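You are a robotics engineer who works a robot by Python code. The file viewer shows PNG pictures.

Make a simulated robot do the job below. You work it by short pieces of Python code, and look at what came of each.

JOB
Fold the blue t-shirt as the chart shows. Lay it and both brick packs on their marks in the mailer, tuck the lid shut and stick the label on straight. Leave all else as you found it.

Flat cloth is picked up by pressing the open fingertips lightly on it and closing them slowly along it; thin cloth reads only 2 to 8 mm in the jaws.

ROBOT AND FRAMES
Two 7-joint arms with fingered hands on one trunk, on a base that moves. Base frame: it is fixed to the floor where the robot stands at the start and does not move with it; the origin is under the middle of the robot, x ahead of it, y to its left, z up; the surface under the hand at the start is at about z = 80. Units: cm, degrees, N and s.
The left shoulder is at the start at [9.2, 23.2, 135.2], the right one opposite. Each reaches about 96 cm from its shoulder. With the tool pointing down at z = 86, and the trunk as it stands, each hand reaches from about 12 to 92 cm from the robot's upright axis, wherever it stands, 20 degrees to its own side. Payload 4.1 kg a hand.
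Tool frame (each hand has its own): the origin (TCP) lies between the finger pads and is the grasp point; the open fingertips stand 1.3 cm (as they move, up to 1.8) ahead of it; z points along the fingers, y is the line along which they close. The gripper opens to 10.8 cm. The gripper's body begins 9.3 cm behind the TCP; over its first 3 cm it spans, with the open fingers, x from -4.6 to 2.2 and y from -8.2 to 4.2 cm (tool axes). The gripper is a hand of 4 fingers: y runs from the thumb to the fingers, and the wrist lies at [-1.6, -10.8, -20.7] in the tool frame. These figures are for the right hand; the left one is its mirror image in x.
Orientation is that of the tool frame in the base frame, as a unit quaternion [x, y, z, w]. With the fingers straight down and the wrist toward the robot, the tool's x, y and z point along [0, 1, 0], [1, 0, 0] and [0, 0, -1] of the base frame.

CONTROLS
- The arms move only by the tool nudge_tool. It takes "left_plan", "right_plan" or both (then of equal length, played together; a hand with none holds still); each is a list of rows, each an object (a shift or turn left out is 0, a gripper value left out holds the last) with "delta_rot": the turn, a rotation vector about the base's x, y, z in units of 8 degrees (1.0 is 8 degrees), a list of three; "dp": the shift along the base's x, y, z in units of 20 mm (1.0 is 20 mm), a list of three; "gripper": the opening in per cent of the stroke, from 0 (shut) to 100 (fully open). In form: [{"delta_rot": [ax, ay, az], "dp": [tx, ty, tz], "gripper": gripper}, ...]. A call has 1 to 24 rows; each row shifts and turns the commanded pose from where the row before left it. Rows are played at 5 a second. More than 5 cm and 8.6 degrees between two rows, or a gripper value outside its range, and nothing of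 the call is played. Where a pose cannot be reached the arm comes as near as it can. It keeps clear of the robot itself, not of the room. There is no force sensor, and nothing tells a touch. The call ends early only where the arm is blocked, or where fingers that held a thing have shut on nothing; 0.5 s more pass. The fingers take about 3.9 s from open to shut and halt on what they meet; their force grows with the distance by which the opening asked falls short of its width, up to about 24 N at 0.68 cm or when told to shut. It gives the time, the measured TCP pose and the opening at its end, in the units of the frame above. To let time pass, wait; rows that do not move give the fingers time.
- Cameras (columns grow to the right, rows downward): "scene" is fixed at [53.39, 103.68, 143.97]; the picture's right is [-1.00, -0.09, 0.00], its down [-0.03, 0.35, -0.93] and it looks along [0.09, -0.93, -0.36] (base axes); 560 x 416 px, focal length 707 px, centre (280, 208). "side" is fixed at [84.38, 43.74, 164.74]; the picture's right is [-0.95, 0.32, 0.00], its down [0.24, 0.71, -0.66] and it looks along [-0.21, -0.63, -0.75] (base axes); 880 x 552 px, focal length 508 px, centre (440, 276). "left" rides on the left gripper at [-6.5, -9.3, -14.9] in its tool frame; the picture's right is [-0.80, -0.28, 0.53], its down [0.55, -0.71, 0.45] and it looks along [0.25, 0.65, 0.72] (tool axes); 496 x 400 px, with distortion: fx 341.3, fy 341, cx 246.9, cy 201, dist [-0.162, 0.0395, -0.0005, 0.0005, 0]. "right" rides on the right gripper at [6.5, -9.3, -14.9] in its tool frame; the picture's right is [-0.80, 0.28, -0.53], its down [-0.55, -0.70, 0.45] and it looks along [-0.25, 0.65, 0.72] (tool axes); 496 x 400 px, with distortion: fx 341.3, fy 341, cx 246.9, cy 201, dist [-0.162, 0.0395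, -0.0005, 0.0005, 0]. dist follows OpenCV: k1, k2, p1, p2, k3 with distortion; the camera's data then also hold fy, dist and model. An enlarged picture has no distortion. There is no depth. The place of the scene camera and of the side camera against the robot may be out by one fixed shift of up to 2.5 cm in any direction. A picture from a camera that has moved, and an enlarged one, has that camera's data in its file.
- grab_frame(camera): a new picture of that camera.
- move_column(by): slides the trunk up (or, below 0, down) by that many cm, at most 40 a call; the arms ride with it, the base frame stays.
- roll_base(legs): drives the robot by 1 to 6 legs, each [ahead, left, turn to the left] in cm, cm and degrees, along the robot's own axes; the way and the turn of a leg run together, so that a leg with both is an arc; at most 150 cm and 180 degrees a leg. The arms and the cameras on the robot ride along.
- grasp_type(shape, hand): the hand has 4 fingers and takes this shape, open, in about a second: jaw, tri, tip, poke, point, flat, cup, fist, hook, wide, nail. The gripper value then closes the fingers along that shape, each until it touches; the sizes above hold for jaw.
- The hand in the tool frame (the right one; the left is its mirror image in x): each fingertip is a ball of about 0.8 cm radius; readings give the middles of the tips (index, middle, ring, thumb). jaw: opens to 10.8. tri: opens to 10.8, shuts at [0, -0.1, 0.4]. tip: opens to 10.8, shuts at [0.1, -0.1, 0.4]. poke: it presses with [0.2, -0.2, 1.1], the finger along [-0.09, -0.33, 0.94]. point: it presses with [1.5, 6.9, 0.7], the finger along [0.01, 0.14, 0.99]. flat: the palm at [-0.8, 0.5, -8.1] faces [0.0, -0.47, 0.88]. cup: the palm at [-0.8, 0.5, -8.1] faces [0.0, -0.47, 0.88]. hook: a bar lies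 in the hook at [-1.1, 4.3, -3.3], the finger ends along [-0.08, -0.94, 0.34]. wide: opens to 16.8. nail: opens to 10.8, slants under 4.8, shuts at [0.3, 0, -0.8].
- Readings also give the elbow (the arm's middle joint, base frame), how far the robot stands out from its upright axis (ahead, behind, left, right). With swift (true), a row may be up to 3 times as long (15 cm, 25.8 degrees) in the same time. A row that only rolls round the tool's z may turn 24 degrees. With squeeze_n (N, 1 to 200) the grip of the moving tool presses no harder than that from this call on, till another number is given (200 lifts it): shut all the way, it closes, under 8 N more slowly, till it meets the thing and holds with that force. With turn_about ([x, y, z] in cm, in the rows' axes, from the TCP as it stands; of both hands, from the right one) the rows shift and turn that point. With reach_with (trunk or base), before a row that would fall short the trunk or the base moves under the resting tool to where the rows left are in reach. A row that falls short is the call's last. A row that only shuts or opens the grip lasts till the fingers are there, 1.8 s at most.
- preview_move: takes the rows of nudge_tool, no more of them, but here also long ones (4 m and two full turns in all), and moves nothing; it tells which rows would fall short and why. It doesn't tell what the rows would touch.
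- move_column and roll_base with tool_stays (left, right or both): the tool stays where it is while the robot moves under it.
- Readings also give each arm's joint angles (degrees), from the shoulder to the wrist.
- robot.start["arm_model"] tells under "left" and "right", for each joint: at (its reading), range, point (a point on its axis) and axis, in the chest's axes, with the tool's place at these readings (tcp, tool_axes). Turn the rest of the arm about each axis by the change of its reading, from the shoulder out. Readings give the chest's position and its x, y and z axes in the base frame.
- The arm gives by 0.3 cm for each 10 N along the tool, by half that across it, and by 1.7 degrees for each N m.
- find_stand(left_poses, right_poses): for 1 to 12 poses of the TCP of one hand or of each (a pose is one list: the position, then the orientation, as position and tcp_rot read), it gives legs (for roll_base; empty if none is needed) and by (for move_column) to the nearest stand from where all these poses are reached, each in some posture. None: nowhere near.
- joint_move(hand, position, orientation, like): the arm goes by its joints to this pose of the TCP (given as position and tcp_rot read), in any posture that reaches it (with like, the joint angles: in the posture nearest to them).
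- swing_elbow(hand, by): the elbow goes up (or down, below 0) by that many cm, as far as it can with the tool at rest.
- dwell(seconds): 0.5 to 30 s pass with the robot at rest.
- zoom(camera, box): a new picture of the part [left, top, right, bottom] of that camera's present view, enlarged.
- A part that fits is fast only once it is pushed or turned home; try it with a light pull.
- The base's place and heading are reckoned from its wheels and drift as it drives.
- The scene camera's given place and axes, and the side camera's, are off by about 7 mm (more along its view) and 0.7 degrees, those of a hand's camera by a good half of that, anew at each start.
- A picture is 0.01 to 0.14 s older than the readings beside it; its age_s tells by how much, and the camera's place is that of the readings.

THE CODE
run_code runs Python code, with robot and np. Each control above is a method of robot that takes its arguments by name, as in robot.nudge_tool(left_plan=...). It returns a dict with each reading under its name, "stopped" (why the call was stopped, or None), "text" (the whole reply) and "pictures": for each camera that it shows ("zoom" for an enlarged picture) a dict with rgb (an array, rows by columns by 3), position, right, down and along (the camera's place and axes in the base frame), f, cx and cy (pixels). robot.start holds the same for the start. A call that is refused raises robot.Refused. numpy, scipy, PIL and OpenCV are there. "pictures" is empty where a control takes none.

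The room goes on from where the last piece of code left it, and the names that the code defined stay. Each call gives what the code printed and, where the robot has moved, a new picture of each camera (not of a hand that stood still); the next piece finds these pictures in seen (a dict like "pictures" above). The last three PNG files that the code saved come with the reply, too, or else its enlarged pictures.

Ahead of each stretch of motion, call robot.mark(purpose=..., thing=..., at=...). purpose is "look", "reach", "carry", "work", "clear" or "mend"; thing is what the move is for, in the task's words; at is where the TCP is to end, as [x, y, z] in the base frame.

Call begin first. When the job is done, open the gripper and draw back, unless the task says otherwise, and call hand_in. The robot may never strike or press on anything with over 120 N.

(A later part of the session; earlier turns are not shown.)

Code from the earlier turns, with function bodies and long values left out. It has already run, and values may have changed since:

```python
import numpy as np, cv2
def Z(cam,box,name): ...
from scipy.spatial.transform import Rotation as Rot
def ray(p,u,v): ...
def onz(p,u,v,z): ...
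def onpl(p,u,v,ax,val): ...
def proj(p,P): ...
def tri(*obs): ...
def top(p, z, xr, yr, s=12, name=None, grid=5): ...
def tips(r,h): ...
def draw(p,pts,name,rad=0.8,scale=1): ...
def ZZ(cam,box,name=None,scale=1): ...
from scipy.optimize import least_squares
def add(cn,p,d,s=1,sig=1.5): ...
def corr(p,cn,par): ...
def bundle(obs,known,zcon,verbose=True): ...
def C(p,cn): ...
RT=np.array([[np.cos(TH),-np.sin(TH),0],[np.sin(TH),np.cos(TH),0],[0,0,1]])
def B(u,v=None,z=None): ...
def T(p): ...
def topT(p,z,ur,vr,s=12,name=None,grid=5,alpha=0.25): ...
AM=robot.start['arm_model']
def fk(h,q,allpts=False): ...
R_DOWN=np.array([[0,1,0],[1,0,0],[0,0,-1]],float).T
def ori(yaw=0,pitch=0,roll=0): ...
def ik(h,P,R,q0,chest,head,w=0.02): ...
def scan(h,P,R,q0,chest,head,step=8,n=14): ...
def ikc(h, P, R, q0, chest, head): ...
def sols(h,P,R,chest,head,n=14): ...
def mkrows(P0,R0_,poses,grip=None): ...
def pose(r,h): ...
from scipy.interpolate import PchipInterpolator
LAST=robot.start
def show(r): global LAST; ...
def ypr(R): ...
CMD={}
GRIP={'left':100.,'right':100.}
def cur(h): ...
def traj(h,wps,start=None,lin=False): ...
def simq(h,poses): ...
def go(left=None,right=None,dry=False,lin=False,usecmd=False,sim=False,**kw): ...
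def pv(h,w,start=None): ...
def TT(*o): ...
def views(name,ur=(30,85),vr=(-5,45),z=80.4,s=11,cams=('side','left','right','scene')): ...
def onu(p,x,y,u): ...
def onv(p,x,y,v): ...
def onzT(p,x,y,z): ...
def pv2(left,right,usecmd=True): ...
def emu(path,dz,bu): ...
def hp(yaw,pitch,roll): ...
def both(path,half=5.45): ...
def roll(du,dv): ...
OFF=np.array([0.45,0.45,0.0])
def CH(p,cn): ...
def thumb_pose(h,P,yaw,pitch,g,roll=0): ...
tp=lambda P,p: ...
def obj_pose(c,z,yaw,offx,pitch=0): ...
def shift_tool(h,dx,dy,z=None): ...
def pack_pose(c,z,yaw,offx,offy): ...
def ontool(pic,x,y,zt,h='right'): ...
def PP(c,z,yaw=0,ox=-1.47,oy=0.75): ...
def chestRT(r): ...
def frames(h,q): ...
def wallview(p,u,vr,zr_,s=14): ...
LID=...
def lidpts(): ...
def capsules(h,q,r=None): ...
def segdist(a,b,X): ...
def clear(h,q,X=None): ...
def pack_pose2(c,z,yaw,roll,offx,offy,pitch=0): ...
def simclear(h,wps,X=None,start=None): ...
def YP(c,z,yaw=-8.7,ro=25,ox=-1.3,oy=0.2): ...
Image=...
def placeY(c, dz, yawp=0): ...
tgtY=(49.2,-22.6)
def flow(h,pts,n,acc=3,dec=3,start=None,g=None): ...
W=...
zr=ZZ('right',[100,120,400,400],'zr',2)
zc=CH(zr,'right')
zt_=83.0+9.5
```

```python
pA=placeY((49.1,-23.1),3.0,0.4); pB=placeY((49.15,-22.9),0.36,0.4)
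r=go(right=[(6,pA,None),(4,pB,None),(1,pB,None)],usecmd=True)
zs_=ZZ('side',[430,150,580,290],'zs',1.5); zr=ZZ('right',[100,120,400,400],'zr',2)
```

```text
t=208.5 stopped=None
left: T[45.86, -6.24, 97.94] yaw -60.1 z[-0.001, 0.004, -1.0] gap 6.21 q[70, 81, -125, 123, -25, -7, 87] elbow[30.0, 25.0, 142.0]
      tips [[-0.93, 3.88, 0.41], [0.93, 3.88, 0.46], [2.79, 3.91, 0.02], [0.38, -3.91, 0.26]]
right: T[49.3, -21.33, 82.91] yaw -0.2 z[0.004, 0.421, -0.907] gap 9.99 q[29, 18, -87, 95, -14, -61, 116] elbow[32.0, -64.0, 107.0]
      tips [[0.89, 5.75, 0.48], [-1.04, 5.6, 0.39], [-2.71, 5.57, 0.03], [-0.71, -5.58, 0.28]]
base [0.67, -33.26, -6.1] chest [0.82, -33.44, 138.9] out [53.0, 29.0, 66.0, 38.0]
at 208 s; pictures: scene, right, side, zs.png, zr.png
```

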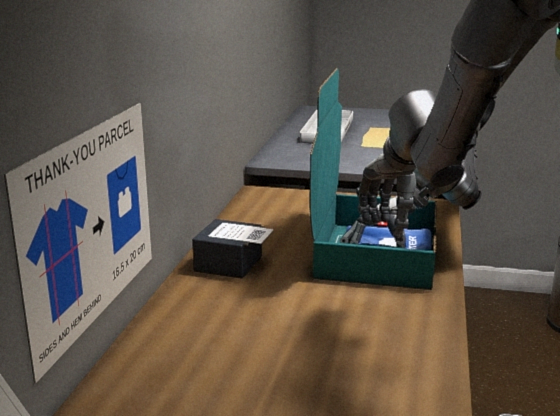

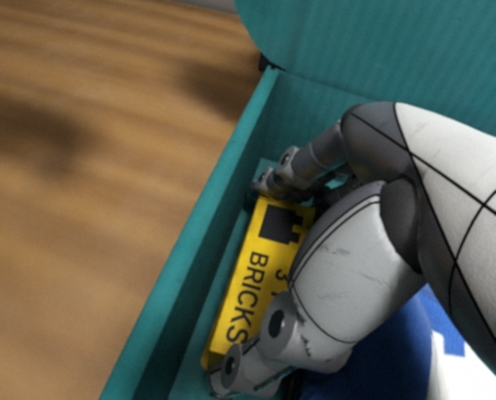

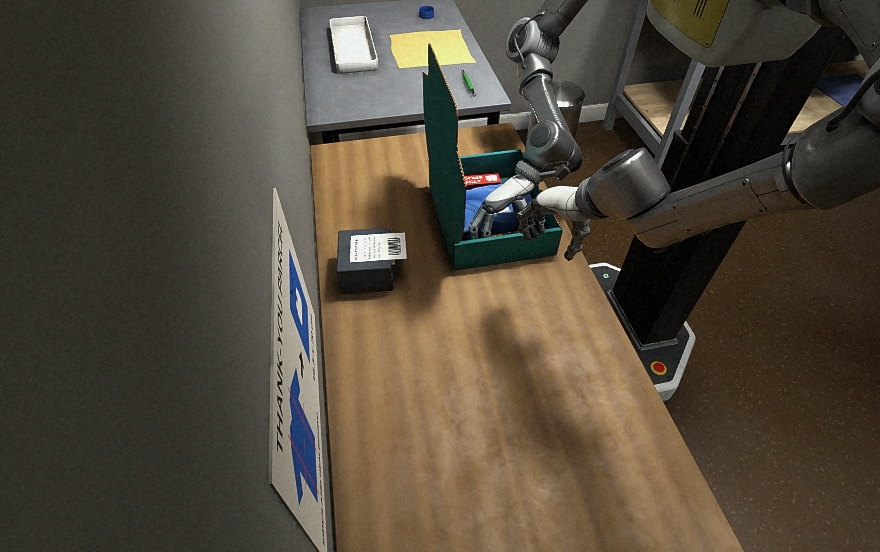

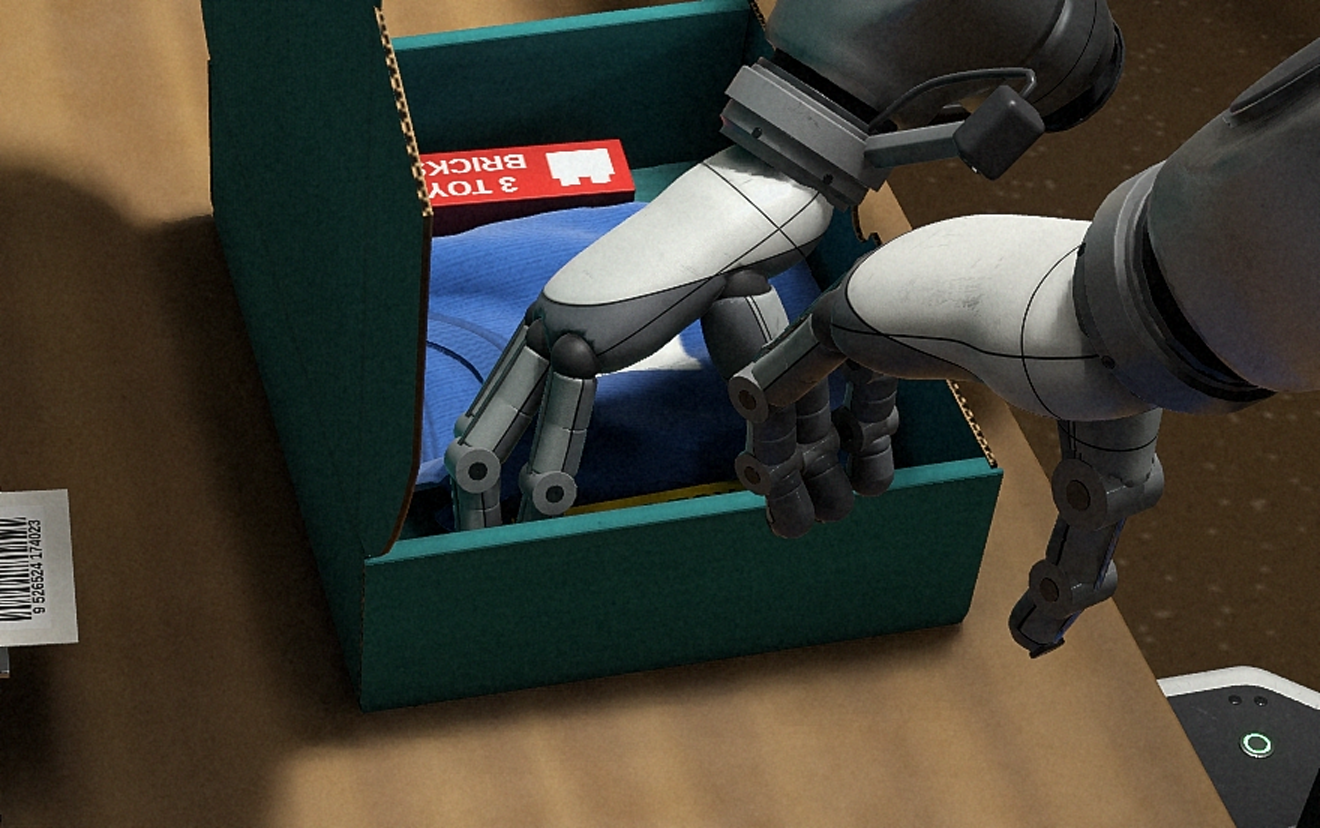

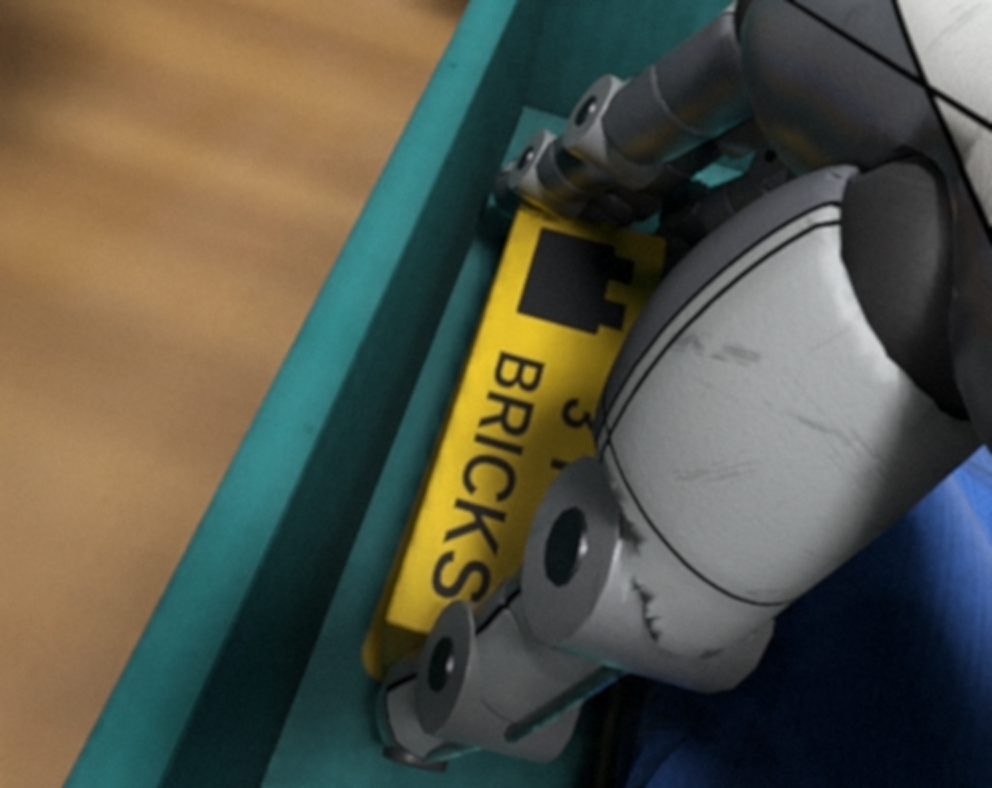

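```python
x=list(CMD['right'])
up1=[x[0]-0.1,x[1]-0.25,x[2]+3.5]+x[3:]
up2=[x[0]-0.6,x[1]-2.0,93.0,-0.0,0,22]
robot.mark(purpose='clear',thing='yellow brick pack',at=B(up2[:3]).round(1).tolist())
r=go(right=[(4,x,70),(1,x,70),(3,up1,70),(4,up2,70)],usecmd=True,squeeze_n=12)
zs_=ZZ('side',[430,150,580,290],'zs',1.5); zr=ZZ('right',[100,120,400,400],'zr',2)
```

```text
t=211.9 stopped=None
left: T[45.86, -6.24, 97.95] yaw -60.1 z[-0.001, 0.004, -1.0] gap 6.21 q[70, 81, -125, 123, -25, -7, 87] elbow[30.0, 25.0, 142.0]
      tips [[-0.93, 3.88, 0.41], [0.93, 3.88, 0.46], [2.79, 3.91, 0.02], [0.38, -3.91, 0.26]]
right: T[48.69, -23.36, 92.89] yaw -0.3 z[0.007, 0.369, -0.929] gap 11.48 q[34, 22, -85, 114, -6, -79, 110] elbow[35.0, -66.0, 109.0]
      tips [[0.8, 6.18, 0.36], [-0.99, 6.72, 0.08], [-2.8, 6.71, -0.21], [-0.77, -6.64, -0.12]]
base [0.67, -33.26, -6.1] chest [0.85, -33.44, 138.86] out [53.0, 29.0, 66.0, 39.0]
at 212 s; pictures: scene, right, side, zs.png, zr.png
```

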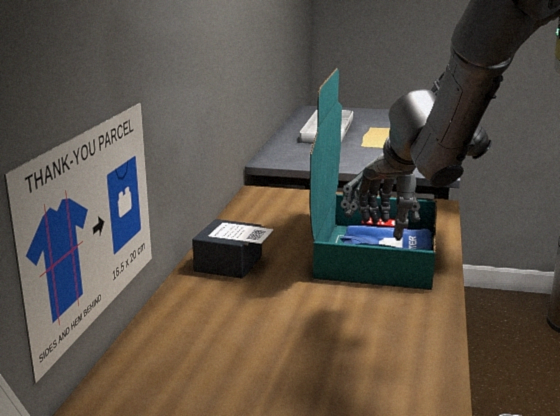

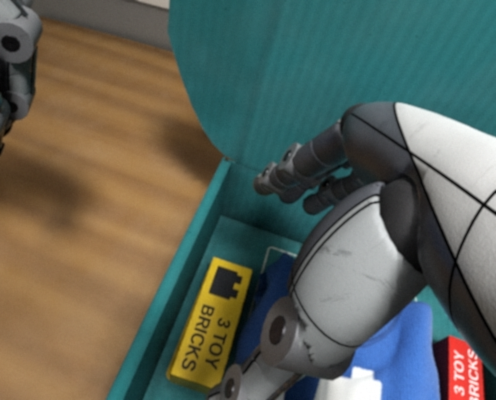

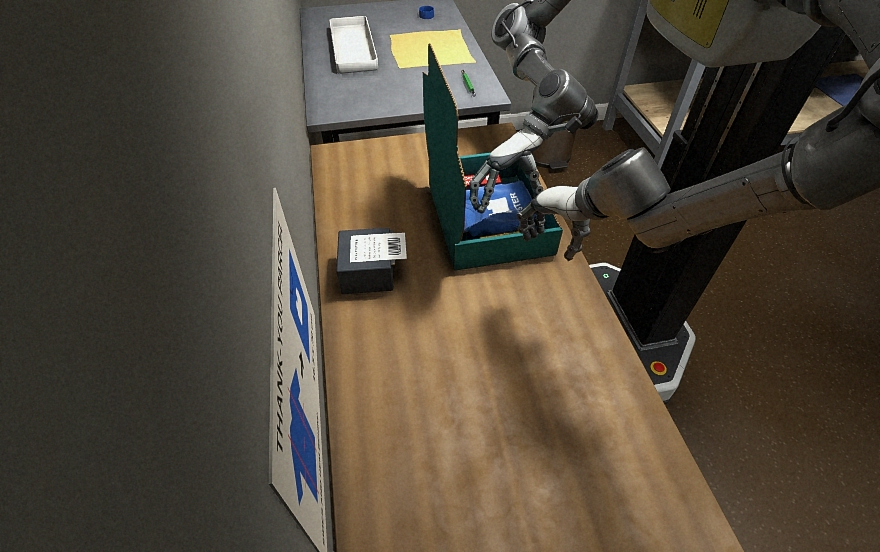

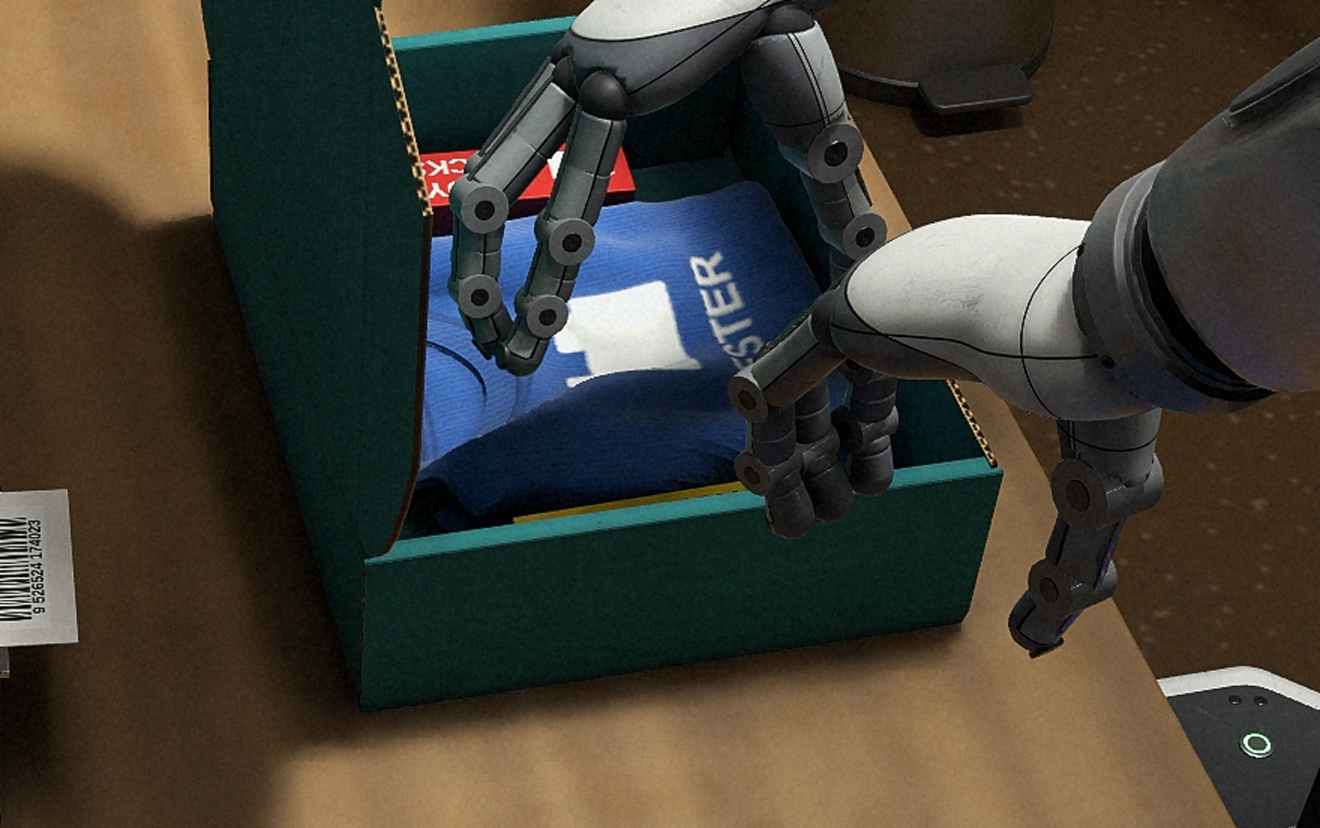

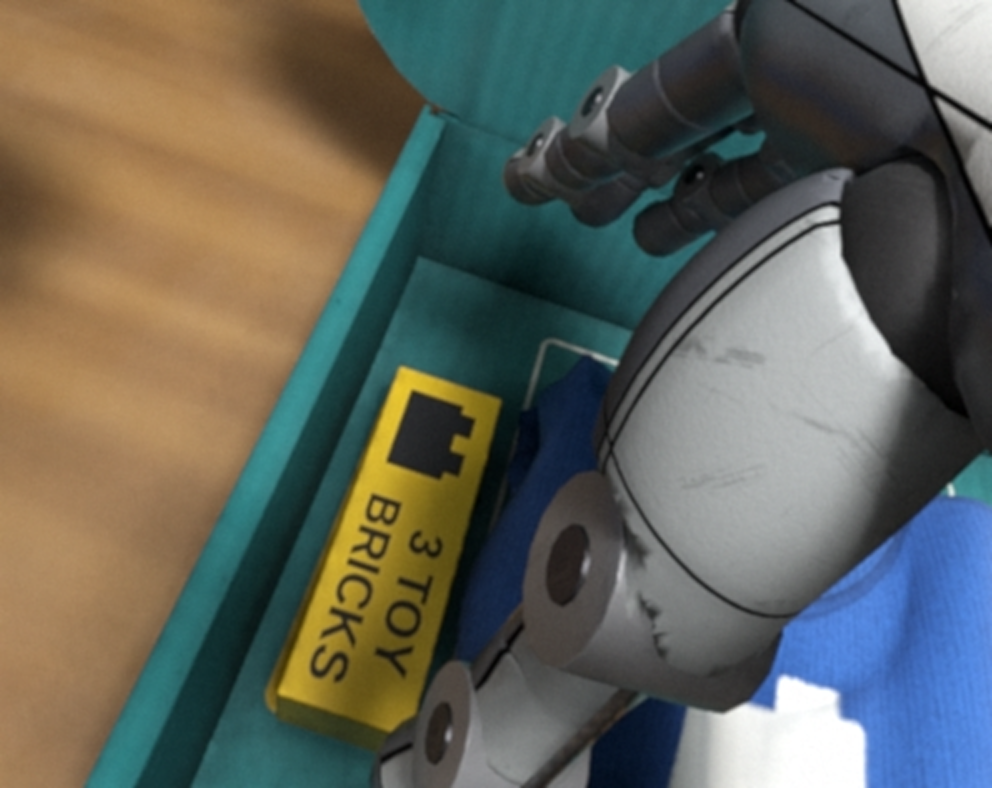

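```python
pr_=CH(robot.grab_frame(camera='right')['pictures']['right'],'right')
pl_=CH(robot.grab_frame(camera='left')['pictures']['left'],'left')
pS=CH(ZZ('side',[380,30,520,280]),'side'); pC=CH(ZZ('scene',[270,55,400,290]),'scene')
ims=[wallview(p,60.8,(-58,-10),(84,122),s=10) for p in (pr_,pl_,pS,pC)]
Image.fromarray(np.vstack([np.hstack(ims[:2]),np.hstack(ims[2:])])).save('lid.png')
Image.fromarray(pl_['rgb']).save('l.png')
print(LID)
print([ (j['range']) for j in AM['left']['joints']] if 'joints' in AM['left'] else AM['left'])
```

```text
[[-20.   88. ]
 [-16.5  91. ]
 [-13.8  97. ]
 [-13.3 107.8]
 [-20.3 110. ]
 [-20.3 118.3]
 [-47.4 118.3]
 [-47.4 110. ]
 [-54.5 107.8]
 [-54.   97. ]
 [-51.3  91. ]
 [-47.7  88. ]]
{'at': [97.89, 27.57, -109.53, 82.29, -117.88, 50.42, -86.14], 'range': [[-66.0, 170.0], [-23.0, 147.0], [-147.0, 147.0], [2.0, 144.0], [-164.0, 164.0], [-115.0, 115.0], [-172.0, 172.0]], 'point': [[6.55, 16.86, 0.02], [8.69, 23.49, 2.37], [19.88, 25.02, 4.5], [46.66, 26.06, 7.68], [53.25, 18.67, 2.84], [55.82, 1.79, -13.12], [59.15, 1.77, -17.5]], 'axis': [[0.001, -0.956, -0.2934], [-0.1405, -0.2906, 0.9465], [-0.9737, -0.1327, -0.1853], [0.0725, 0.5906, -0.8037], [-0.3447, 0.771, 0.5355], [0.7934, -0.0657, 0.6052], [-0.6063, 0.003, 0.7952]], 'slides': [False, False, False, False, False, False, False], 'tcp': [66.75, 0.09, -33.75], 'tool_axes': [[0.0005, 1.0, -0.0034], [1.0, -0.0004, 0.0056], [0.0056, -0.0034, -1.0]]}
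at 212 s; pictures: lid.png, l.png
```

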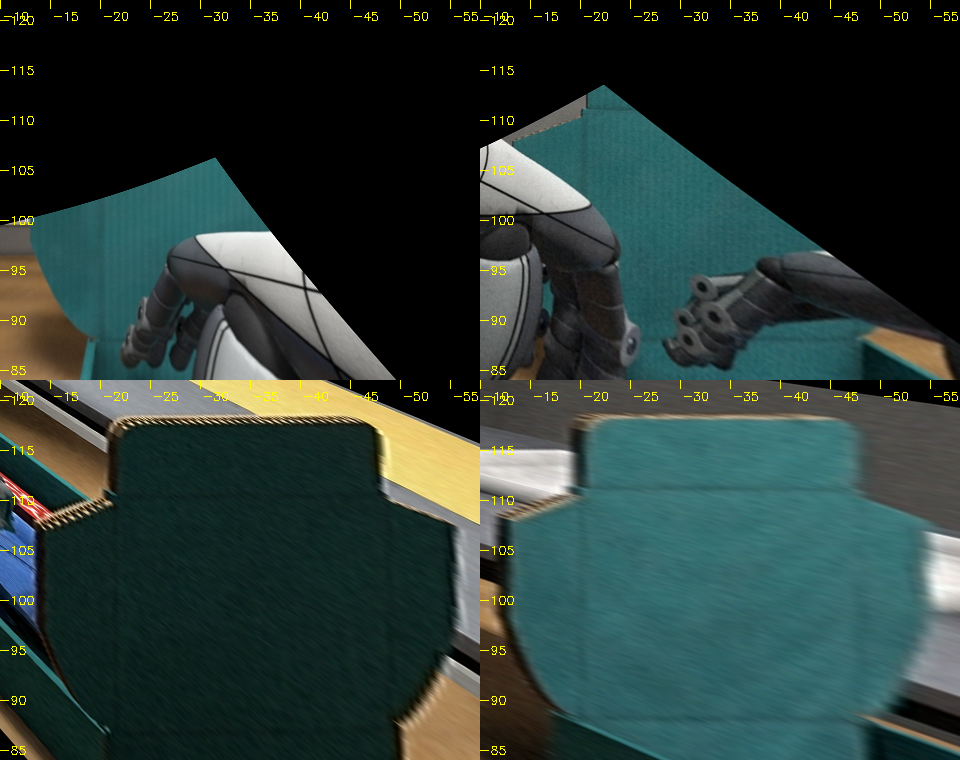

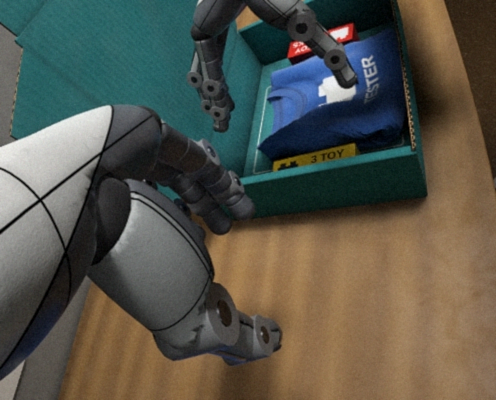

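```python
def toolview(p,h,x,yr=(-14,12),zr_=(-24,3),s=25):
    P,R=pose(LAST,h)
    ys=np.arange(yr[1],yr[0],-1/s); zs=np.arange(zr_[0],zr_[1],1/s)
    Zg,Yg=np.meshgrid(zs,ys,indexing='ij')
    X=np.stack([np.full_like(Yg,x),Yg,Zg],-1)
    Wp=R.apply(X.reshape(-1,3)).reshape(X.shape)+P-B(OFF)
    uv=proj(p,Wp).astype(np.float32)
    im=cv2.remap(p['rgb'],uv[...,0],uv[...,1],cv2.INTER_CUBIC)
    ov=im.copy()
    for y in range(int(yr[0]),int(yr[1]),2):
        c_=int((yr[1]-y)*s); cv2.line(ov,(c_,0),(c_,im.shape[0]),(255,255,0),1)
    for z in range(int(zr_[0]),int(zr_[1]),2):
        r_=int((z-zr_[0])*s); cv2.line(ov,(0,r_),(im.shape[1],r_),(255,255,0),1)
    im=cv2.addWeighted(im,0.75,ov,0.25,0)
    for y in range(int(yr[0]),int(yr[1]),2): cv2.putText(im,str(y),(int((yr[1]-y)*s)+2,12),0,0.4,(255,255,0),1)
    for z in range(int(zr_[0]),int(zr_[1]),2): cv2.putText(im,str(z),(2,int((z-zr_[0])*s)-2),0,0.4,(255,255,0),1)
    return im
pS=CH(ZZ('side',[450,70,620,240]),'side')
pl_=CH(robot.grab_frame(camera='left')['pictures']['left'],'left')
a=toolview(pS,'right',1.7); b=toolview(pl_,'right',1.7)
Image.fromarray(np.hstack([a,b])).save('hand.png')
zz=ZZ('side',[500,150,700,280],'lh',1.5)
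```

```text
at 212 s; pictures: hand.png, lh.png
```

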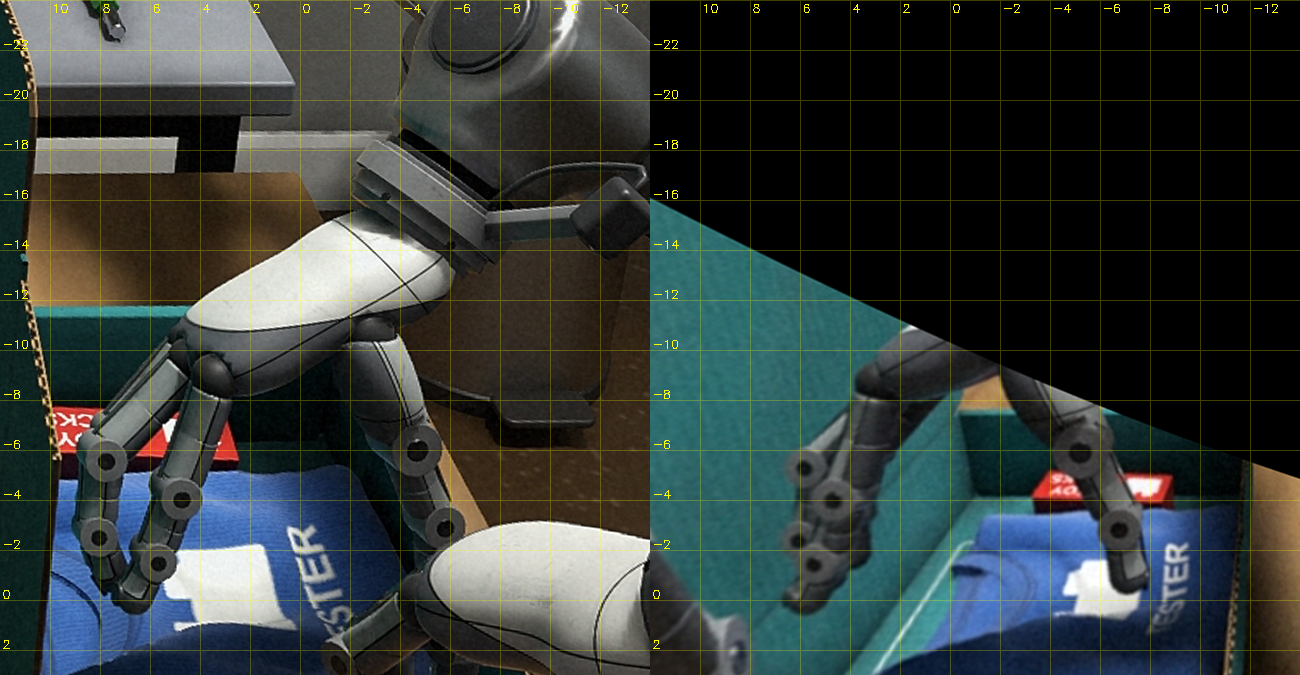

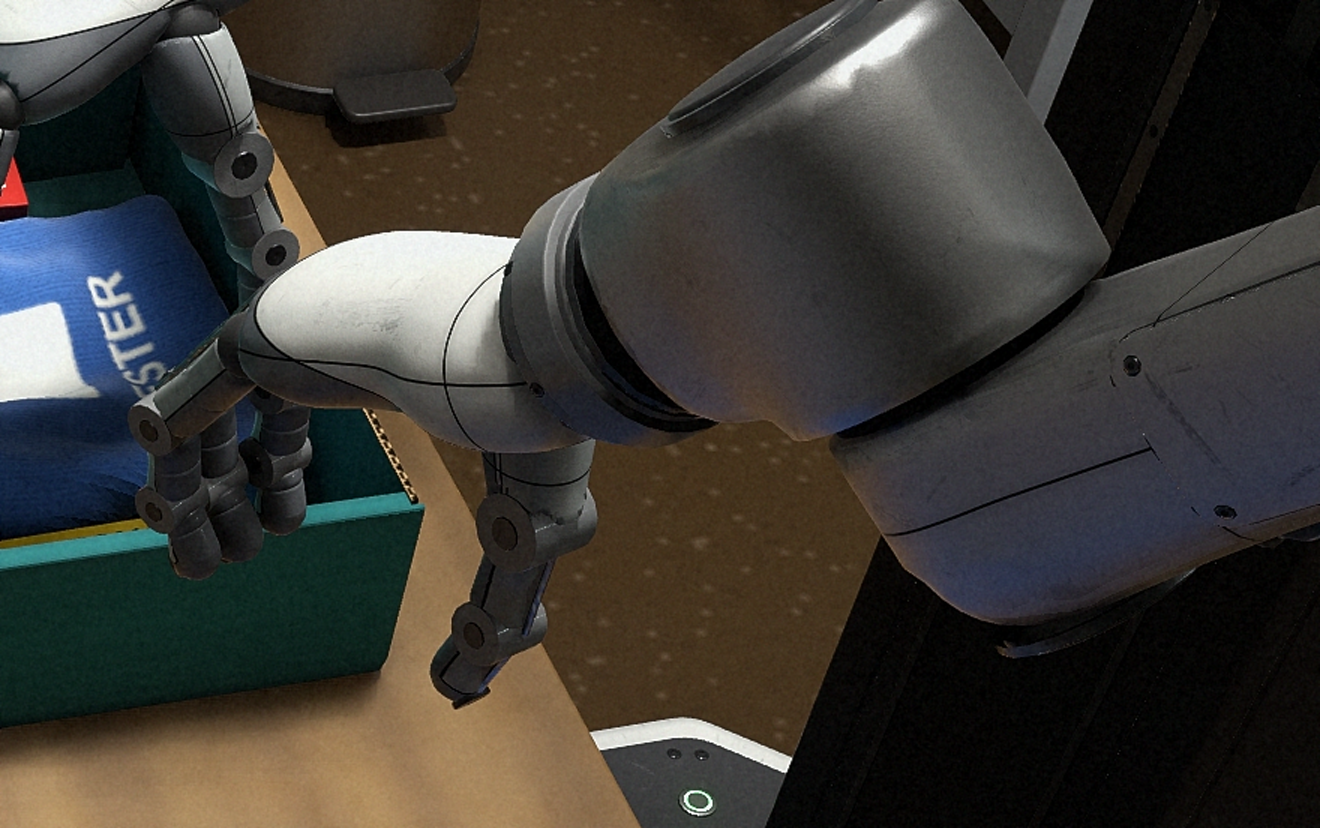

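```python
from scipy.spatial import cKDTree
from functools import lru_cache
def chain(base,tip,Ls,sgn,k=0.7):
    base=np.array(base,float); tip=np.array(tip,float)
    def f(a):
        an=np.array([a[0],a[0]-sgn*a[1],a[0]-sgn*a[1]*(1+k)])
        return base+np.cumsum(np.c_[np.sin(an),np.cos(an)]*np.array(Ls)[:,None],0)
    s=least_squares(lambda a:f(a)[-1]-tip,[0.3*sgn,0.5],bounds=([-2,0],[2,2])); P=f(s.x); P[-1]=tip
    return np.vstack([base,P])
@lru_cache(None)
def handmodel(g):
    """right hand, jaw shape; spheres (x,y,z,r) and part names"""
    y=0.83+0.0527*g; S=[];N=[]
    def add(n,a,b,ra,rb,m=5):
        for t in np.linspace(0,1,m): S.append(list(np.array(a)*(1-t)+np.array(b)*t)+[ra*(1-t)+rb*t]); N.append(n)
    for n,x,b,z,Ls in(('index',0.92,(3.3,-8.6),0.4,(5.0,2.8,1.9)),('middle',-0.95,(3.8,-9.2),0.43,(5.3,3.0,2.3)),('ring',-2.8,(3.6,-9.0),0.0,(5.0,2.9,2.2))):
        P=chain(b,(y,z),Ls,1)
        for i in range(3): add(n,[x,*P[i]],[x,*P[i+1]],[1.05,0.95,0.85][i],[0.95,0.85,0.8][i])
    P=chain((-2.8,-10.3),(-y,0.28),(5.3,3.4,2.5),-1,k=1.0); xt=0.1-0.0085*g
    xs=[-0.3,-0.3+0.5*(xt+0.3),-0.3+0.8*(xt+0.3),xt]
    for i in range(3): add('thumb',[xs[i],*P[i]],[xs[i+1],*P[i+1]],[1.7,1.1,0.95][i],[1.3,0.95,0.82][i])
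    for x in(-3.5,-1.3,0.9): add('palm',[x,2.6,-9.9],[x*0.6-0.6,-4.2,-14.2],1.6,2.2,7)
    add('flange',[-1.6,-5,-15.5],[-1.6,-7.5,-17.5],3.6,4.2,3); add('drum',[-1.6,-9,-18.8],[-1.6,-12,-22.3],5,5,3)
    add('cam',[3,-7,-15],[6.5,-9.6,-15.3],0.8,1.0,4); add('cam',[6.5,-9.6,-15.3],[6.8,-10.2,-16.2],1.9,1.9,2)
    return np.array(S),np.array(N)
def handsph(h,x,g):
    S,N=handmodel(int(round(g))); P=S[:,:3]*([-1,1,1] if h=='left' else [1,1,1])
    M=RT.T@ori(*x[3:]).as_matrix()
    return P@M.T+np.array(x[:3])-OFF,S[:,3],N
HU,HZ,VL,VR,SL=60.8,87.9,-20.35,-47.4,23.1
def LW(s,n,v,phi):
    c,sn=np.cos(np.radians(phi)),np.sin(np.radians(phi))
    return np.stack(np.broadcast_arrays(HU-s*sn-n*c,v,HZ+s*c-n*sn),-1)
WING=np.array([[0,0.4],[3.5,3.1],[5.8,7],[7,11],[7,19.9],[0,22.3]],np.float32)
_d,_s=np.meshgrid(np.arange(0,7.01,0.25),np.arange(0,23,0.25)); _k=np.array([cv2.pointPolygonTest(WING,(float(a),float(b)),False)>=0 for a,b in zip(_d.ravel(),_s.ravel())])
WD,WS=_d.ravel()[_k],_s.ravel()[_k]
def lidparts(phi,thL,thR,thF):
    o={}; s,v=np.meshgrid(np.arange(0,SL+0.01,0.3),np.arange(VR,VL+0.01,0.3)); o['panel']=LW(s.ravel(),0,v.ravel(),phi)
    d,v=np.meshgrid(np.arange(0,7.31,0.3),np.arange(VR+0.2,VL-0.19,0.3)); t=np.radians(thF); o['flap']=LW(SL+d.ravel()*np.cos(t),d.ravel()*np.sin(t),v.ravel(),phi)
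    for n,th,v0,sg in(('wingL',thL,VL,1),('wingR',thR,VR,-1)):
        t=np.radians(th); o[n]=LW(WS,WD*np.sin(t),v0+sg*WD*np.cos(t),phi)
    return o
def gaps(h,x,g,parts,lim=2.0):
    P,Rr,N=handsph(h,x,g); out={}
    for k,X in parts.items():
        d=cKDTree(X).query(P)[0]-Rr-0.15
        for n in set(N):
            m=d[N==n].min()
            if m<lim: out[f'{n}-{k}']=round(float(m),1)
    return dict(sorted(out.items(),key=lambda a:a[1]))
def mirror(x,vc=(VL+VR)/2):
    return [x[0],2*(vc+OFF[1])-x[1],x[2],-x[3],x[4],-x[5]]
def tilt(yaw,ln,lw):
    """left hand: yaw about vertical, then its top leans toward the robot by ln and outward (+v) by lw"""
    M=Rot.from_euler('x',-lw,degrees=True)*Rot.from_euler('y',-ln,degrees=True)*Rot.from_euler('z',yaw,degrees=True)
    return ypr(Rot.from_matrix(RT@M.as_matrix()@R_DOWN))
def Apose(th,yaw,g,ln,lw,d=4.8,s=18.0,gap=1.0,phi=0):
    t=np.radians(th); P=LW(s,d*np.sin(t)-gap*np.cos(t),VL+d*np.cos(t)+gap*np.sin(t),phi)
    y,p,ro=tilt(yaw,ln,lw); return thumb_pose('left',P,y,p,g,ro)
for ln,lw in((20,0),(10,15),(0,25),(15,15),(25,10)):
    print(ln,lw)
    q=np.array(LAST['left_joint angles'],float); chs=np.array(LAST['chest position']); hd=LAST['robot x, y, heading'][2]
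    for th,yaw,g,gp in((0,-135,58,2.0),(0,-135,42,1.0),(30,-110,36,1.0),(60,-90,32,1.0),(100,-78,30,1.0),(120,-70,30,1.0)):
        x=Apose(th,yaw,g,ln,lw,gap=gp)
        q,ep,er,pts=ik('left',B(x[:3]),ori(*x[3:]),q,chs,hd)
        print('  ',th,np.round(x,1),q.round(0),round(ep,1),T(pts[3]).round(0),gaps('left',x,g,lidparts(0,th,th,0),1.2))
```

```text
20 0
   0 [  60.3  -17.6  105.1 -136.8  -14.4   14. ] [  94.   53. -123.   95.  -38.   36.   60.] 0.0 [ 46.  10. 148.] {'thumb-wingL': 0.6, 'ring-panel': 0.7, 'palm-flap': 0.7}
   0 [  59.9  -17.1  105.4 -136.8  -14.4   14. ] [  94.   54. -124.   96.  -38.   36.   59.] 0.0 [ 45.  11. 148.] {'thumb-wingL': -0.0, 'ring-panel': 0.5, 'ring-wingL': 1.0}
   30 [  58.6  -17.7  105.8 -111.2   -7.1   18.7] [  92.   60. -125.  106.  -34.   17.   73.] 0.0 [ 43.  14. 148.] {'thumb-wingL': 0.0, 'ring-panel': 0.2, 'ring-wingL': 0.8}
   60 [ 57.3 -19.2 106.1 -90.   -0.   20. ] [  92.   61. -128.  115.  -29.   -3.   82.] 0.0 [ 42.  15. 148.] {'thumb-wingL': 0.0, 'ring-panel': 0.3}
   100 [ 56.6 -22.2 106.3 -77.3   4.3  19.5] [  93.   58. -130.  121.  -24.  -18.   87.] 0.0 [ 43.  14. 147.] {'thumb-wingL': 0.0, 'ring-panel': 0.7}
   120 [ 57.1 -23.8 106.4 -68.8   7.1  18.7] [  92.   56. -129.  123.  -20.  -27.   91.] 0.0 [ 44.  13. 147.] {'ring-panel': -0.1, 'thumb-wingL': 0.0, 'ring-flap': 0.2}
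10 15
   0 [  60.2  -17.6  106.3 -133.1    3.9   17.6] [  82.   57. -112.   88.  -24.   52.   44.] 0.0 [ 44.  14. 142.] {'palm-flap': 0.7, 'ring-panel': 0.8, 'thumb-wingL': 1.0}
   0 [  59.9  -17.   106.3 -133.1    3.9   17.6] [  82.   58. -112.   89.  -24.   52.   44.] 0.0 [ 43.  15. 142.] {'thumb-wingL': 0.0, 'ring-panel': 0.6, 'ring-wingL': 1.0}
   30 [  58.6  -17.6  106.6 -107.3   11.1   14.2] [  78.   64. -110.  100.  -17.   34.   56.] 0.0 [ 40.  18. 141.] {'thumb-wingL': 0.0, 'ring-panel': 0.1, 'ring-wingL': 0.5, 'palm-flap': 1.0, 'ring-flap': 1.1}
   60 [ 57.4 -19.  106.8 -87.4  15.2   9.7] [  73.   68. -107.  110.  -12.   16.   64.] 0.0 [ 38.  20. 140.] {'thumb-wingL': 0.0, 'ring-panel': 0.2, 'ring-flap': 0.6, 'ring-wingL': 0.8, 'palm-flap': 0.9}
   100 [ 56.6 -22.  106.9 -75.7  16.8   6.3] [  70.   67. -105.  116.   -9.    2.   71.] 0.0 [ 38.  20. 139.] {'thumb-wingL': 0.0, 'ring-panel': 0.3, 'ring-flap': 0.4, 'palm-flap': 0.7}
   120 [ 57.2 -23.6 106.9 -68.1  17.5   4. ] [  69.   65. -103.  119.   -8.   -7.   75.] 0.0 [ 39.  20. 138.] {'ring-panel': -0.6, 'ring-flap': -0.6, 'palm-flap': -0.1, 'thumb-wingL': 0.0, 'middle-panel': 1.0, 'middle-flap': 1.0}
0 25
   0 [  60.2  -17.2  107.2 -132.2   18.2   17.4] [  77.   54. -108.   78.  -15.   68.   37.] 0.0 [ 44.  14. 139.] {'ring-panel': 0.9, 'thumb-wingL': 1.0}
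   0 [  59.9  -16.8  107.  -132.2   18.2   17.4] [  76.   55. -108.   78.  -15.   68.   36.] 0.0 [ 44.  14. 139.] {'thumb-wingL': 0.0, 'ring-panel': 0.6, 'ring-wingL': 0.7}
   30 [  58.6  -17.4  107.2 -108.3   23.7    8.3] [  73.   62. -107.   90.   -7.   51.   50.] 0.0 [ 41.  18. 139.] {'ring-panel': 0.0, 'thumb-wingL': 0.0, 'ring-wingL': 0.2, 'ring-flap': 0.5}
   60 [ 57.4 -18.8 107.2 -90.   25.    0. ] [  70.   66. -105.  102.   -0.   33.   58.] 0.0 [ 38.  20. 138.] {'ring-flap': -0.1, 'ring-panel': 0.0, 'thumb-wingL': 0.0, 'ring-wingL': 0.6}
   100 [ 56.7 -21.8 107.2 -79.1  24.5  -5. ] [  67.   66. -102.  110.    4.   18.   64.] 0.0 [ 38.  20. 137.] {'palm-flap': -0.5, 'ring-flap': -0.3, 'ring-panel': -0.1, 'thumb-wingL': 0.0}
   120 [ 57.3 -23.4 107.2 -71.7  23.7  -8.3] [ 65.  65. -99. 113.   6.  10.  67.] 0.0 [ 38.  20. 136.] {'palm-flap': -1.5, 'ring-flap': -1.1, 'ring-panel': -0.9, 'thumb-wingL': 0.0, 'middle-flap': 0.3, 'middle-panel': 0.5}
15 15
   0 [  60.2  -17.6  106.1 -132.9    0.4   21.1] [  82.   59. -111.   92.  -27.   45.   44.] 0.0 [ 43.  15. 142.] {'ring-panel': 0.8, 'thumb-wingL': 0.9}
   0 [  59.9  -17.1  106.1 -132.9    0.4   21.1] [  82.   60. -111.   93.  -27.   45.   44.] 0.0 [ 43.  16. 142.] {'thumb-wingL': 0.0, 'ring-panel': 0.6, 'ring-wingL': 1.0}
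   30 [  58.5  -17.7  106.5 -106.4    9.6   18.9] [  76.   66. -109.  103.  -19.   28.   54.] 0.0 [ 39.  19. 141.] {'thumb-wingL': 0.0, 'ring-panel': 0.1, 'ring-wingL': 0.5}
   60 [ 57.3 -19.  106.8 -86.   15.5  14.5] [  70.   69. -104.  113.  -14.   11.   62.] 0.0 [ 37.  21. 139.] {'thumb-wingL': 0.0, 'ring-panel': 0.3, 'ring-flap': 0.8, 'ring-wingL': 0.8}
   100 [ 56.6 -22.  106.9 -74.3  18.1  11. ] [  66.   67. -101.  119.  -12.   -4.   68.] 0.0 [ 37.  21. 137.] {'thumb-wingL': 0.0, 'ring-panel': 0.6, 'ring-flap': 0.7}
   120 [ 57.2 -23.6 107.  -66.6  19.4   8.4] [ 64.  65. -99. 121. -11. -12.  72.] 0.0 [ 37.  20. 136.] {'ring-panel': -0.4, 'ring-flap': -0.3, 'thumb-wingL': 0.0, 'palm-flap': 0.9}
25 10
   0 [  60.4  -17.7  105.3 -135.2  -10.9   24.7] [  86.   60. -116.   99.  -36.   31.   50.] 0.0 [ 43.  15. 144.] {'thumb-wingL': 0.4, 'ring-panel': 0.6}
   0 [  60.   -17.2  105.5 -135.2  -10.9   24.7] [  86.   61. -116.  100.  -37.   31.   50.] 0.0 [ 42.  16. 145.] {'thumb-wingL': -0.2, 'ring-panel': 0.5, 'ring-wingL': 1.0}
   30 [  58.6  -17.7  106.1 -107.5    1.3   26.8] [  78.   67. -112.  109.  -30.   15.   59.] 0.0 [ 39.  19. 142.] {'thumb-wingL': 0.0, 'ring-panel': 0.2, 'ring-wingL': 0.7}
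   60 [ 57.3 -19.1 106.5 -85.4  11.   24.6] [  71.   69. -107.  117.  -27.   -2.   67.] 0.0 [ 37.  21. 140.] {'thumb-wingL': 0.0, 'ring-panel': 0.5, 'ring-wingL': 1.0}
   100 [ 56.5 -22.  106.7 -72.7  16.   21.8] [  68.   66. -106.  122.  -24.  -17.   72.] 0.0 [ 38.  21. 138.] {'thumb-wingL': 0.0, 'ring-panel': 0.8}
   120 [ 57.1 -23.6 106.9 -64.5  18.9  19.4] [  66.   64. -104.  124.  -22.  -25.   76.] 0.0 [ 38.  20. 136.] {'thumb-wingL': 0.0, 'ring-panel': 0.1, 'ring-flap': 0.3}
at 212 s; pictures: none, as the robot has not moved
```

```python
def simpath(h,wps,parts,gscale=1.0,lim=1.5,step=2):
    q=np.array(LAST[h+'_joint angles'],float); chs=np.array(LAST['chest position']); hd=LAST['robot x, y, heading'][2]; g=GRIP[h]
    for i,(n,x,gg) in enumerate(wps):
        g=g if gg is None else gg
        q,ep,er,pts=ik(h,B(x[:3]),ori(*x[3:]),q,chs,hd)
        pp=parts(i) if callable(parts) else parts
        if i%step==step-1 or i==len(wps)-1: print('  ',i,np.round(x,1).tolist(),round(g),q.round(0).astype(int).tolist(),round(ep,1),gaps(h,x,min(g*gscale,115),pp,lim))
KW=10.8/16.8
LN,LWd=15,12
hovL=Apose(0,-135,60,LN,LWd,gap=1.9,s=23.2); hovR=mirror(hovL)
print(np.round(hovL,1),np.round(hovR,1))
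nrow=22
WL=flow('left',[[50,-10,108,-95,0,10],[55.5,-15,112.3,-122,2,17],hovL],nrow,acc=4,dec=4,g=([0,nrow],[58,60]))
WR=flow('right',[[47,-33,99,35,0,10],[49,-46,108,85,0,-8],[55.5,-51,112.3,120,2,-17],hovR],nrow,acc=2,dec=3,g=([0,14,nrow],[70,60*KW,60*KW]))
parts0=lidparts(0,0,0,0)
simpath('left',WL,parts0,lim=3); simpath('right',WR,parts0,1/KW,lim=3)
go(left=WL,right=WR,usecmd=True,lin=True,dry=True)
```

```text
[  60.1  -17.7  111.1 -133.7   -1.9   19. ] [ 60.1 -49.2 111.1 133.7  -1.9 -19. ]
   1 [46.2, -6.2, 98.9, -62.5, 0.0, 0.7] 58 [73, 80, -127, 122, -25, -5, 86] 0.0 {}
   3 [46.6, -6.7, 100.8, -68.2, 0.0, 2.4] 58 [79, 80, -131, 123, -26, -2, 84] 0.0 {}
   5 [47.5, -7.6, 103.4, -76.4, 0.0, 4.8] 59 [86, 80, -133, 123, -28, 4, 82] 0.0 {}
   7 [48.5, -8.6, 105.6, -84.7, 0.0, 7.2] 59 [90, 79, -133, 121, -30, 10, 80] 0.0 {}
   9 [49.7, -9.7, 107.6, -92.9, 0.0, 9.4] 59 [92, 78, -131, 120, -31, 16, 77] 0.0 {}
   11 [51.0, -11.0, 109.3, -101.2, 0.3, 11.7] 59 [93, 77, -128, 118, -30, 22, 72] 0.0 {}
   13 [52.5, -12.4, 111.0, -109.4, 1.1, 14.0] 59 [93, 75, -123, 114, -29, 29, 66] 0.0 {}
   15 [54.3, -14.1, 112.1, -117.6, 1.9, 16.1] 59 [92, 72, -120, 110, -27, 36, 59] 0.0 {}
   17 [56.8, -15.9, 112.2, -126.0, 1.4, 17.8] 60 [91, 67, -117, 103, -26, 42, 53] 0.0 {}
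   19 [59.0, -17.1, 111.5, -131.4, -0.8, 18.7] 60 [91, 62, -116, 98, -26, 45, 50] 0.0 {'ring-flap': 1.9, 'thumb-wingL': 2.1, 'ring-panel': 2.2}
   21 [60.1, -17.7, 111.1, -133.7, -1.9, 19.0] 60 [91, 60, -116, 96, -26, 46, 49] 0.0 {'ring-flap': 1.1, 'ring-panel': 1.3, 'thumb-wingL': 2.1, 'middle-panel': 2.2, 'middle-flap': 2.2, 'middle-wingL': 2.6, 'ring-wingL': 2.7, 'palm-flap': 2.9}
   1 [48.3, -25.0, 94.2, 6.8, 0.0, 19.7] 66 [37, 27, -86, 119, -2, -76, 104] 0.0 {}
   3 [47.4, -29.0, 96.5, 20.5, 0.0, 15.0] 61 [43, 36, -88, 127, 5, -70, 94] 0.0 {}
   5 [47.0, -32.8, 98.9, 34.2, 0.0, 10.3] 57 [49, 45, -91, 132, 11, -63, 83] 0.0 {}
   7 [47.2, -36.6, 101.3, 47.7, 0.0, 5.3] 52 [56, 53, -95, 136, 17, -54, 71] 0.0 {}
   9 [47.6, -40.4, 103.9, 61.3, 0.0, 0.2] 48 [64, 62, -100, 139, 22, -43, 56] 0.0 {}
   11 [48.3, -43.9, 106.4, 74.8, 0.0, -4.7] 43 [73, 69, -106, 141, 29, -32, 39] 0.0 {}
   13 [49.3, -46.7, 108.6, 88.6, 0.1, -9.1] 39 [87, 73, -119, 140, 39, -19, 19] 0.0 {}
   15 [51.5, -49.3, 110.8, 102.5, 1.0, -13.0] 39 [113, 67, -145, 137, 73, 3, -20] 0.1 {}
   17 [54.6, -50.9, 112.2, 116.5, 1.9, -16.3] 39 [108, 69, -145, 117, 3, 27, 33] 0.0 {}
   19 [58.2, -50.1, 111.8, 128.7, 0.0, -18.4] 39 [107, 62, -143, 107, 1, 37, 27] 0.0 {'thumb-wingR': 2.4, 'ring-flap': 2.5, 'ring-panel': 2.9}
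   21 [60.1, -49.2, 111.1, 133.7, -1.9, -19.0] 39 [106, 59, -142, 102, 0, 40, 25] 0.0 {'ring-flap': 1.1, 'ring-panel': 1.3, 'thumb-wingR': 2.1, 'middle-panel': 2.2, 'middle-flap': 2.2, 'middle-wingR': 2.6, 'ring-wingR': 2.7, 'palm-flap': 2.8}
left 22 rows, max step 1.62 cm 4.4 deg
right 22 rows, max step 2.35 cm 7.4 deg
PREVIEW: every row is in reach
left fingertips at the last pose, as now bent (base frame): [[53.7, -27.4, 110.3], [54.8, -28.7, 110.9], [55.8, -30.0, 111.9], [60.5, -23.3, 111.1]]
right fingertips at the last pose, as now bent (base frame): [[49.0, -52.0, 110.1], [50.0, -50.7, 111.0], [51.3, -49.7, 111.9], [57.5, -61.6, 111.5]]
at 212 s; pictures: scene, side
```

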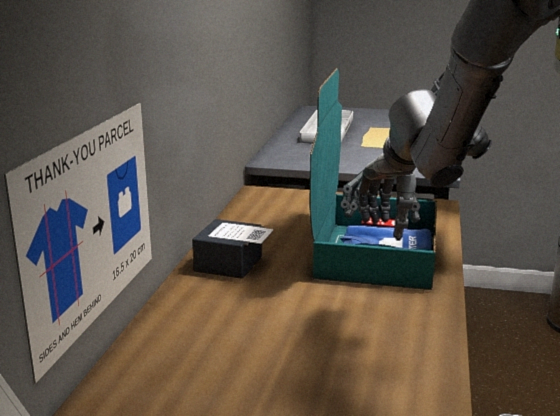

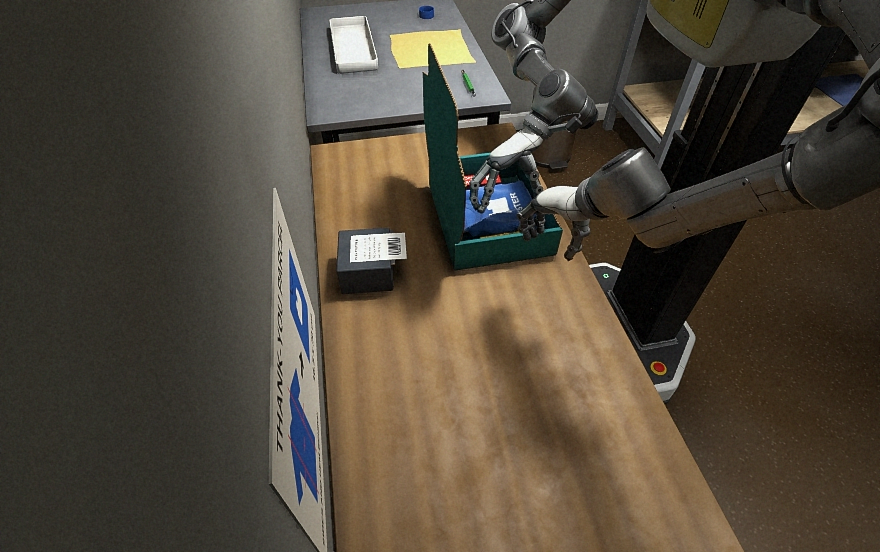

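```python
WR=flow('right',[[50,-35,96,35,0,17],[53.5,-47,102.5,82,0,5],[56.3,-51,110.8,115,0,-9],hovR],nrow,acc=2,dec=3,g=([0,14,nrow],[70,60*KW,60*KW]))
simpath('right',WR,parts0,1/KW,lim=3,step=1)
pv2(WL,WR)
```

```text
0 [48.9, -23.9, 93.2, 2.4, 0.0, 21.8] 68 [35, 25, -85, 115, -4, -76, 108] 0.0 {}
   1 [49.0, -25.7, 93.5, 7.2, 0.0, 21.2] 66 [37, 29, -86, 118, -2, -72, 105] 0.0 {}
   2 [49.2, -28.3, 94.1, 14.4, 0.0, 20.3] 63 [39, 35, -86, 121, 1, -65, 100] 0.0 {}
   3 [49.4, -30.7, 94.7, 21.5, 0.0, 19.3] 61 [42, 41, -88, 123, 5, -57, 95] 0.0 {}
   4 [49.7, -33.1, 95.4, 28.7, 0.0, 18.1] 59 [45, 46, -90, 124, 9, -50, 89] 0.0 {'ring-panel': 2.7}
   5 [50.0, -35.2, 96.1, 35.8, 0.0, 16.9] 57 [49, 51, -92, 124, 13, -43, 83] 0.0 {'ring-panel': 2.5}
   6 [50.4, -37.3, 96.9, 42.9, 0.0, 15.5] 54 [54, 55, -96, 125, 18, -36, 76] 0.0 {'ring-panel': 2.3}
   7 [50.9, -39.4, 97.7, 50.0, 0.0, 13.9] 52 [60, 58, -101, 125, 23, -29, 69] 0.0 {'ring-panel': 2.2, 'palm-panel': 2.5}
   8 [51.4, -41.4, 98.6, 57.0, 0.0, 12.2] 50 [67, 60, -108, 124, 27, -22, 61] 0.0 {'palm-panel': 2.0, 'ring-panel': 2.2}
   9 [52.0, -43.2, 99.6, 64.0, 0.0, 10.4] 48 [76, 61, -116, 123, 31, -14, 55] 0.0 {'palm-panel': 1.7, 'ring-panel': 2.2, 'palm-flap': 2.4, 'palm-wingR': 2.8}
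   10 [52.6, -44.9, 100.6, 71.0, 0.0, 8.4] 45 [84, 61, -125, 122, 32, -6, 50] 0.0 {'palm-panel': 1.4, 'palm-flap': 1.6, 'palm-wingR': 2.2, 'ring-panel': 2.3, 'ring-flap': 2.9}
   11 [53.2, -46.3, 101.8, 77.9, 0.0, 6.3] 43 [92, 60, -134, 120, 31, 2, 47] 0.0 {'palm-panel': 1.3, 'palm-flap': 1.3, 'palm-wingR': 2.1, 'ring-panel': 2.4, 'ring-flap': 2.5}
   12 [53.7, -47.5, 103.1, 84.8, 0.0, 4.1] 41 [97, 58, -140, 119, 28, 8, 45] 0.0 {'palm-flap': 1.4, 'palm-panel': 1.8, 'ring-panel': 2.6, 'ring-flap': 2.6, 'palm-wingR': 2.6}
   13 [54.2, -48.6, 105.0, 91.6, 0.0, 1.5] 39 [102, 58, -145, 117, 23, 14, 44] 0.0 {'palm-flap': 1.6, 'ring-flap': 2.9}
   14 [54.7, -49.6, 107.2, 98.3, 0.0, -1.3] 39 [104, 60, -145, 114, 9, 20, 51] 0.0 {'palm-flap': 1.9}
   15 [55.2, -50.4, 109.1, 104.9, 0.0, -4.2] 39 [106, 62, -145, 113, 3, 26, 51] 0.0 {'palm-flap': 2.4}
   16 [55.9, -50.9, 110.5, 111.4, 0.0, -7.3] 39 [108, 63, -145, 111, 0, 30, 47] 0.0 {}
   17 [56.7, -51.0, 110.9, 117.9, -0.1, -10.4] 39 [107, 63, -143, 109, -2, 34, 42] 0.0 {'thumb-wingR': 2.7}
   18 [57.9, -50.5, 111.0, 124.3, -0.6, -13.8] 39 [106, 62, -142, 106, -4, 37, 37] 0.0 {'thumb-wingR': 2.0, 'ring-flap': 2.4, 'ring-panel': 2.5, 'ring-wingR': 2.9}
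   19 [58.9, -49.9, 111.1, 129.1, -1.3, -16.4] 39 [105, 61, -140, 104, -4, 38, 34] 0.0 {'ring-flap': 1.8, 'thumb-wingR': 1.8, 'ring-panel': 1.9, 'ring-wingR': 2.7}
   20 [59.7, -49.4, 111.1, 132.2, -1.7, -18.1] 39 [104, 61, -139, 102, -5, 40, 31] 0.0 {'ring-flap': 1.3, 'ring-panel': 1.5, 'thumb-wingR': 1.9, 'middle-panel': 2.5, 'middle-flap': 2.5, 'ring-wingR': 2.7, 'middle-wingR': 2.8, 'palm-flap': 3.0}
   21 [60.1, -49.2, 111.1, 133.7, -1.9, -19.0] 39 [103, 60, -138, 101, -5, 40, 30] 0.0 {'ring-flap': 1.1, 'ring-panel': 1.3, 'thumb-wingR': 2.1, 'middle-panel': 2.2, 'middle-flap': 2.2, 'middle-wingR': 2.6, 'ring-wingR': 2.7, 'palm-flap': 2.8}
at 212 s; pictures: scene, side
```

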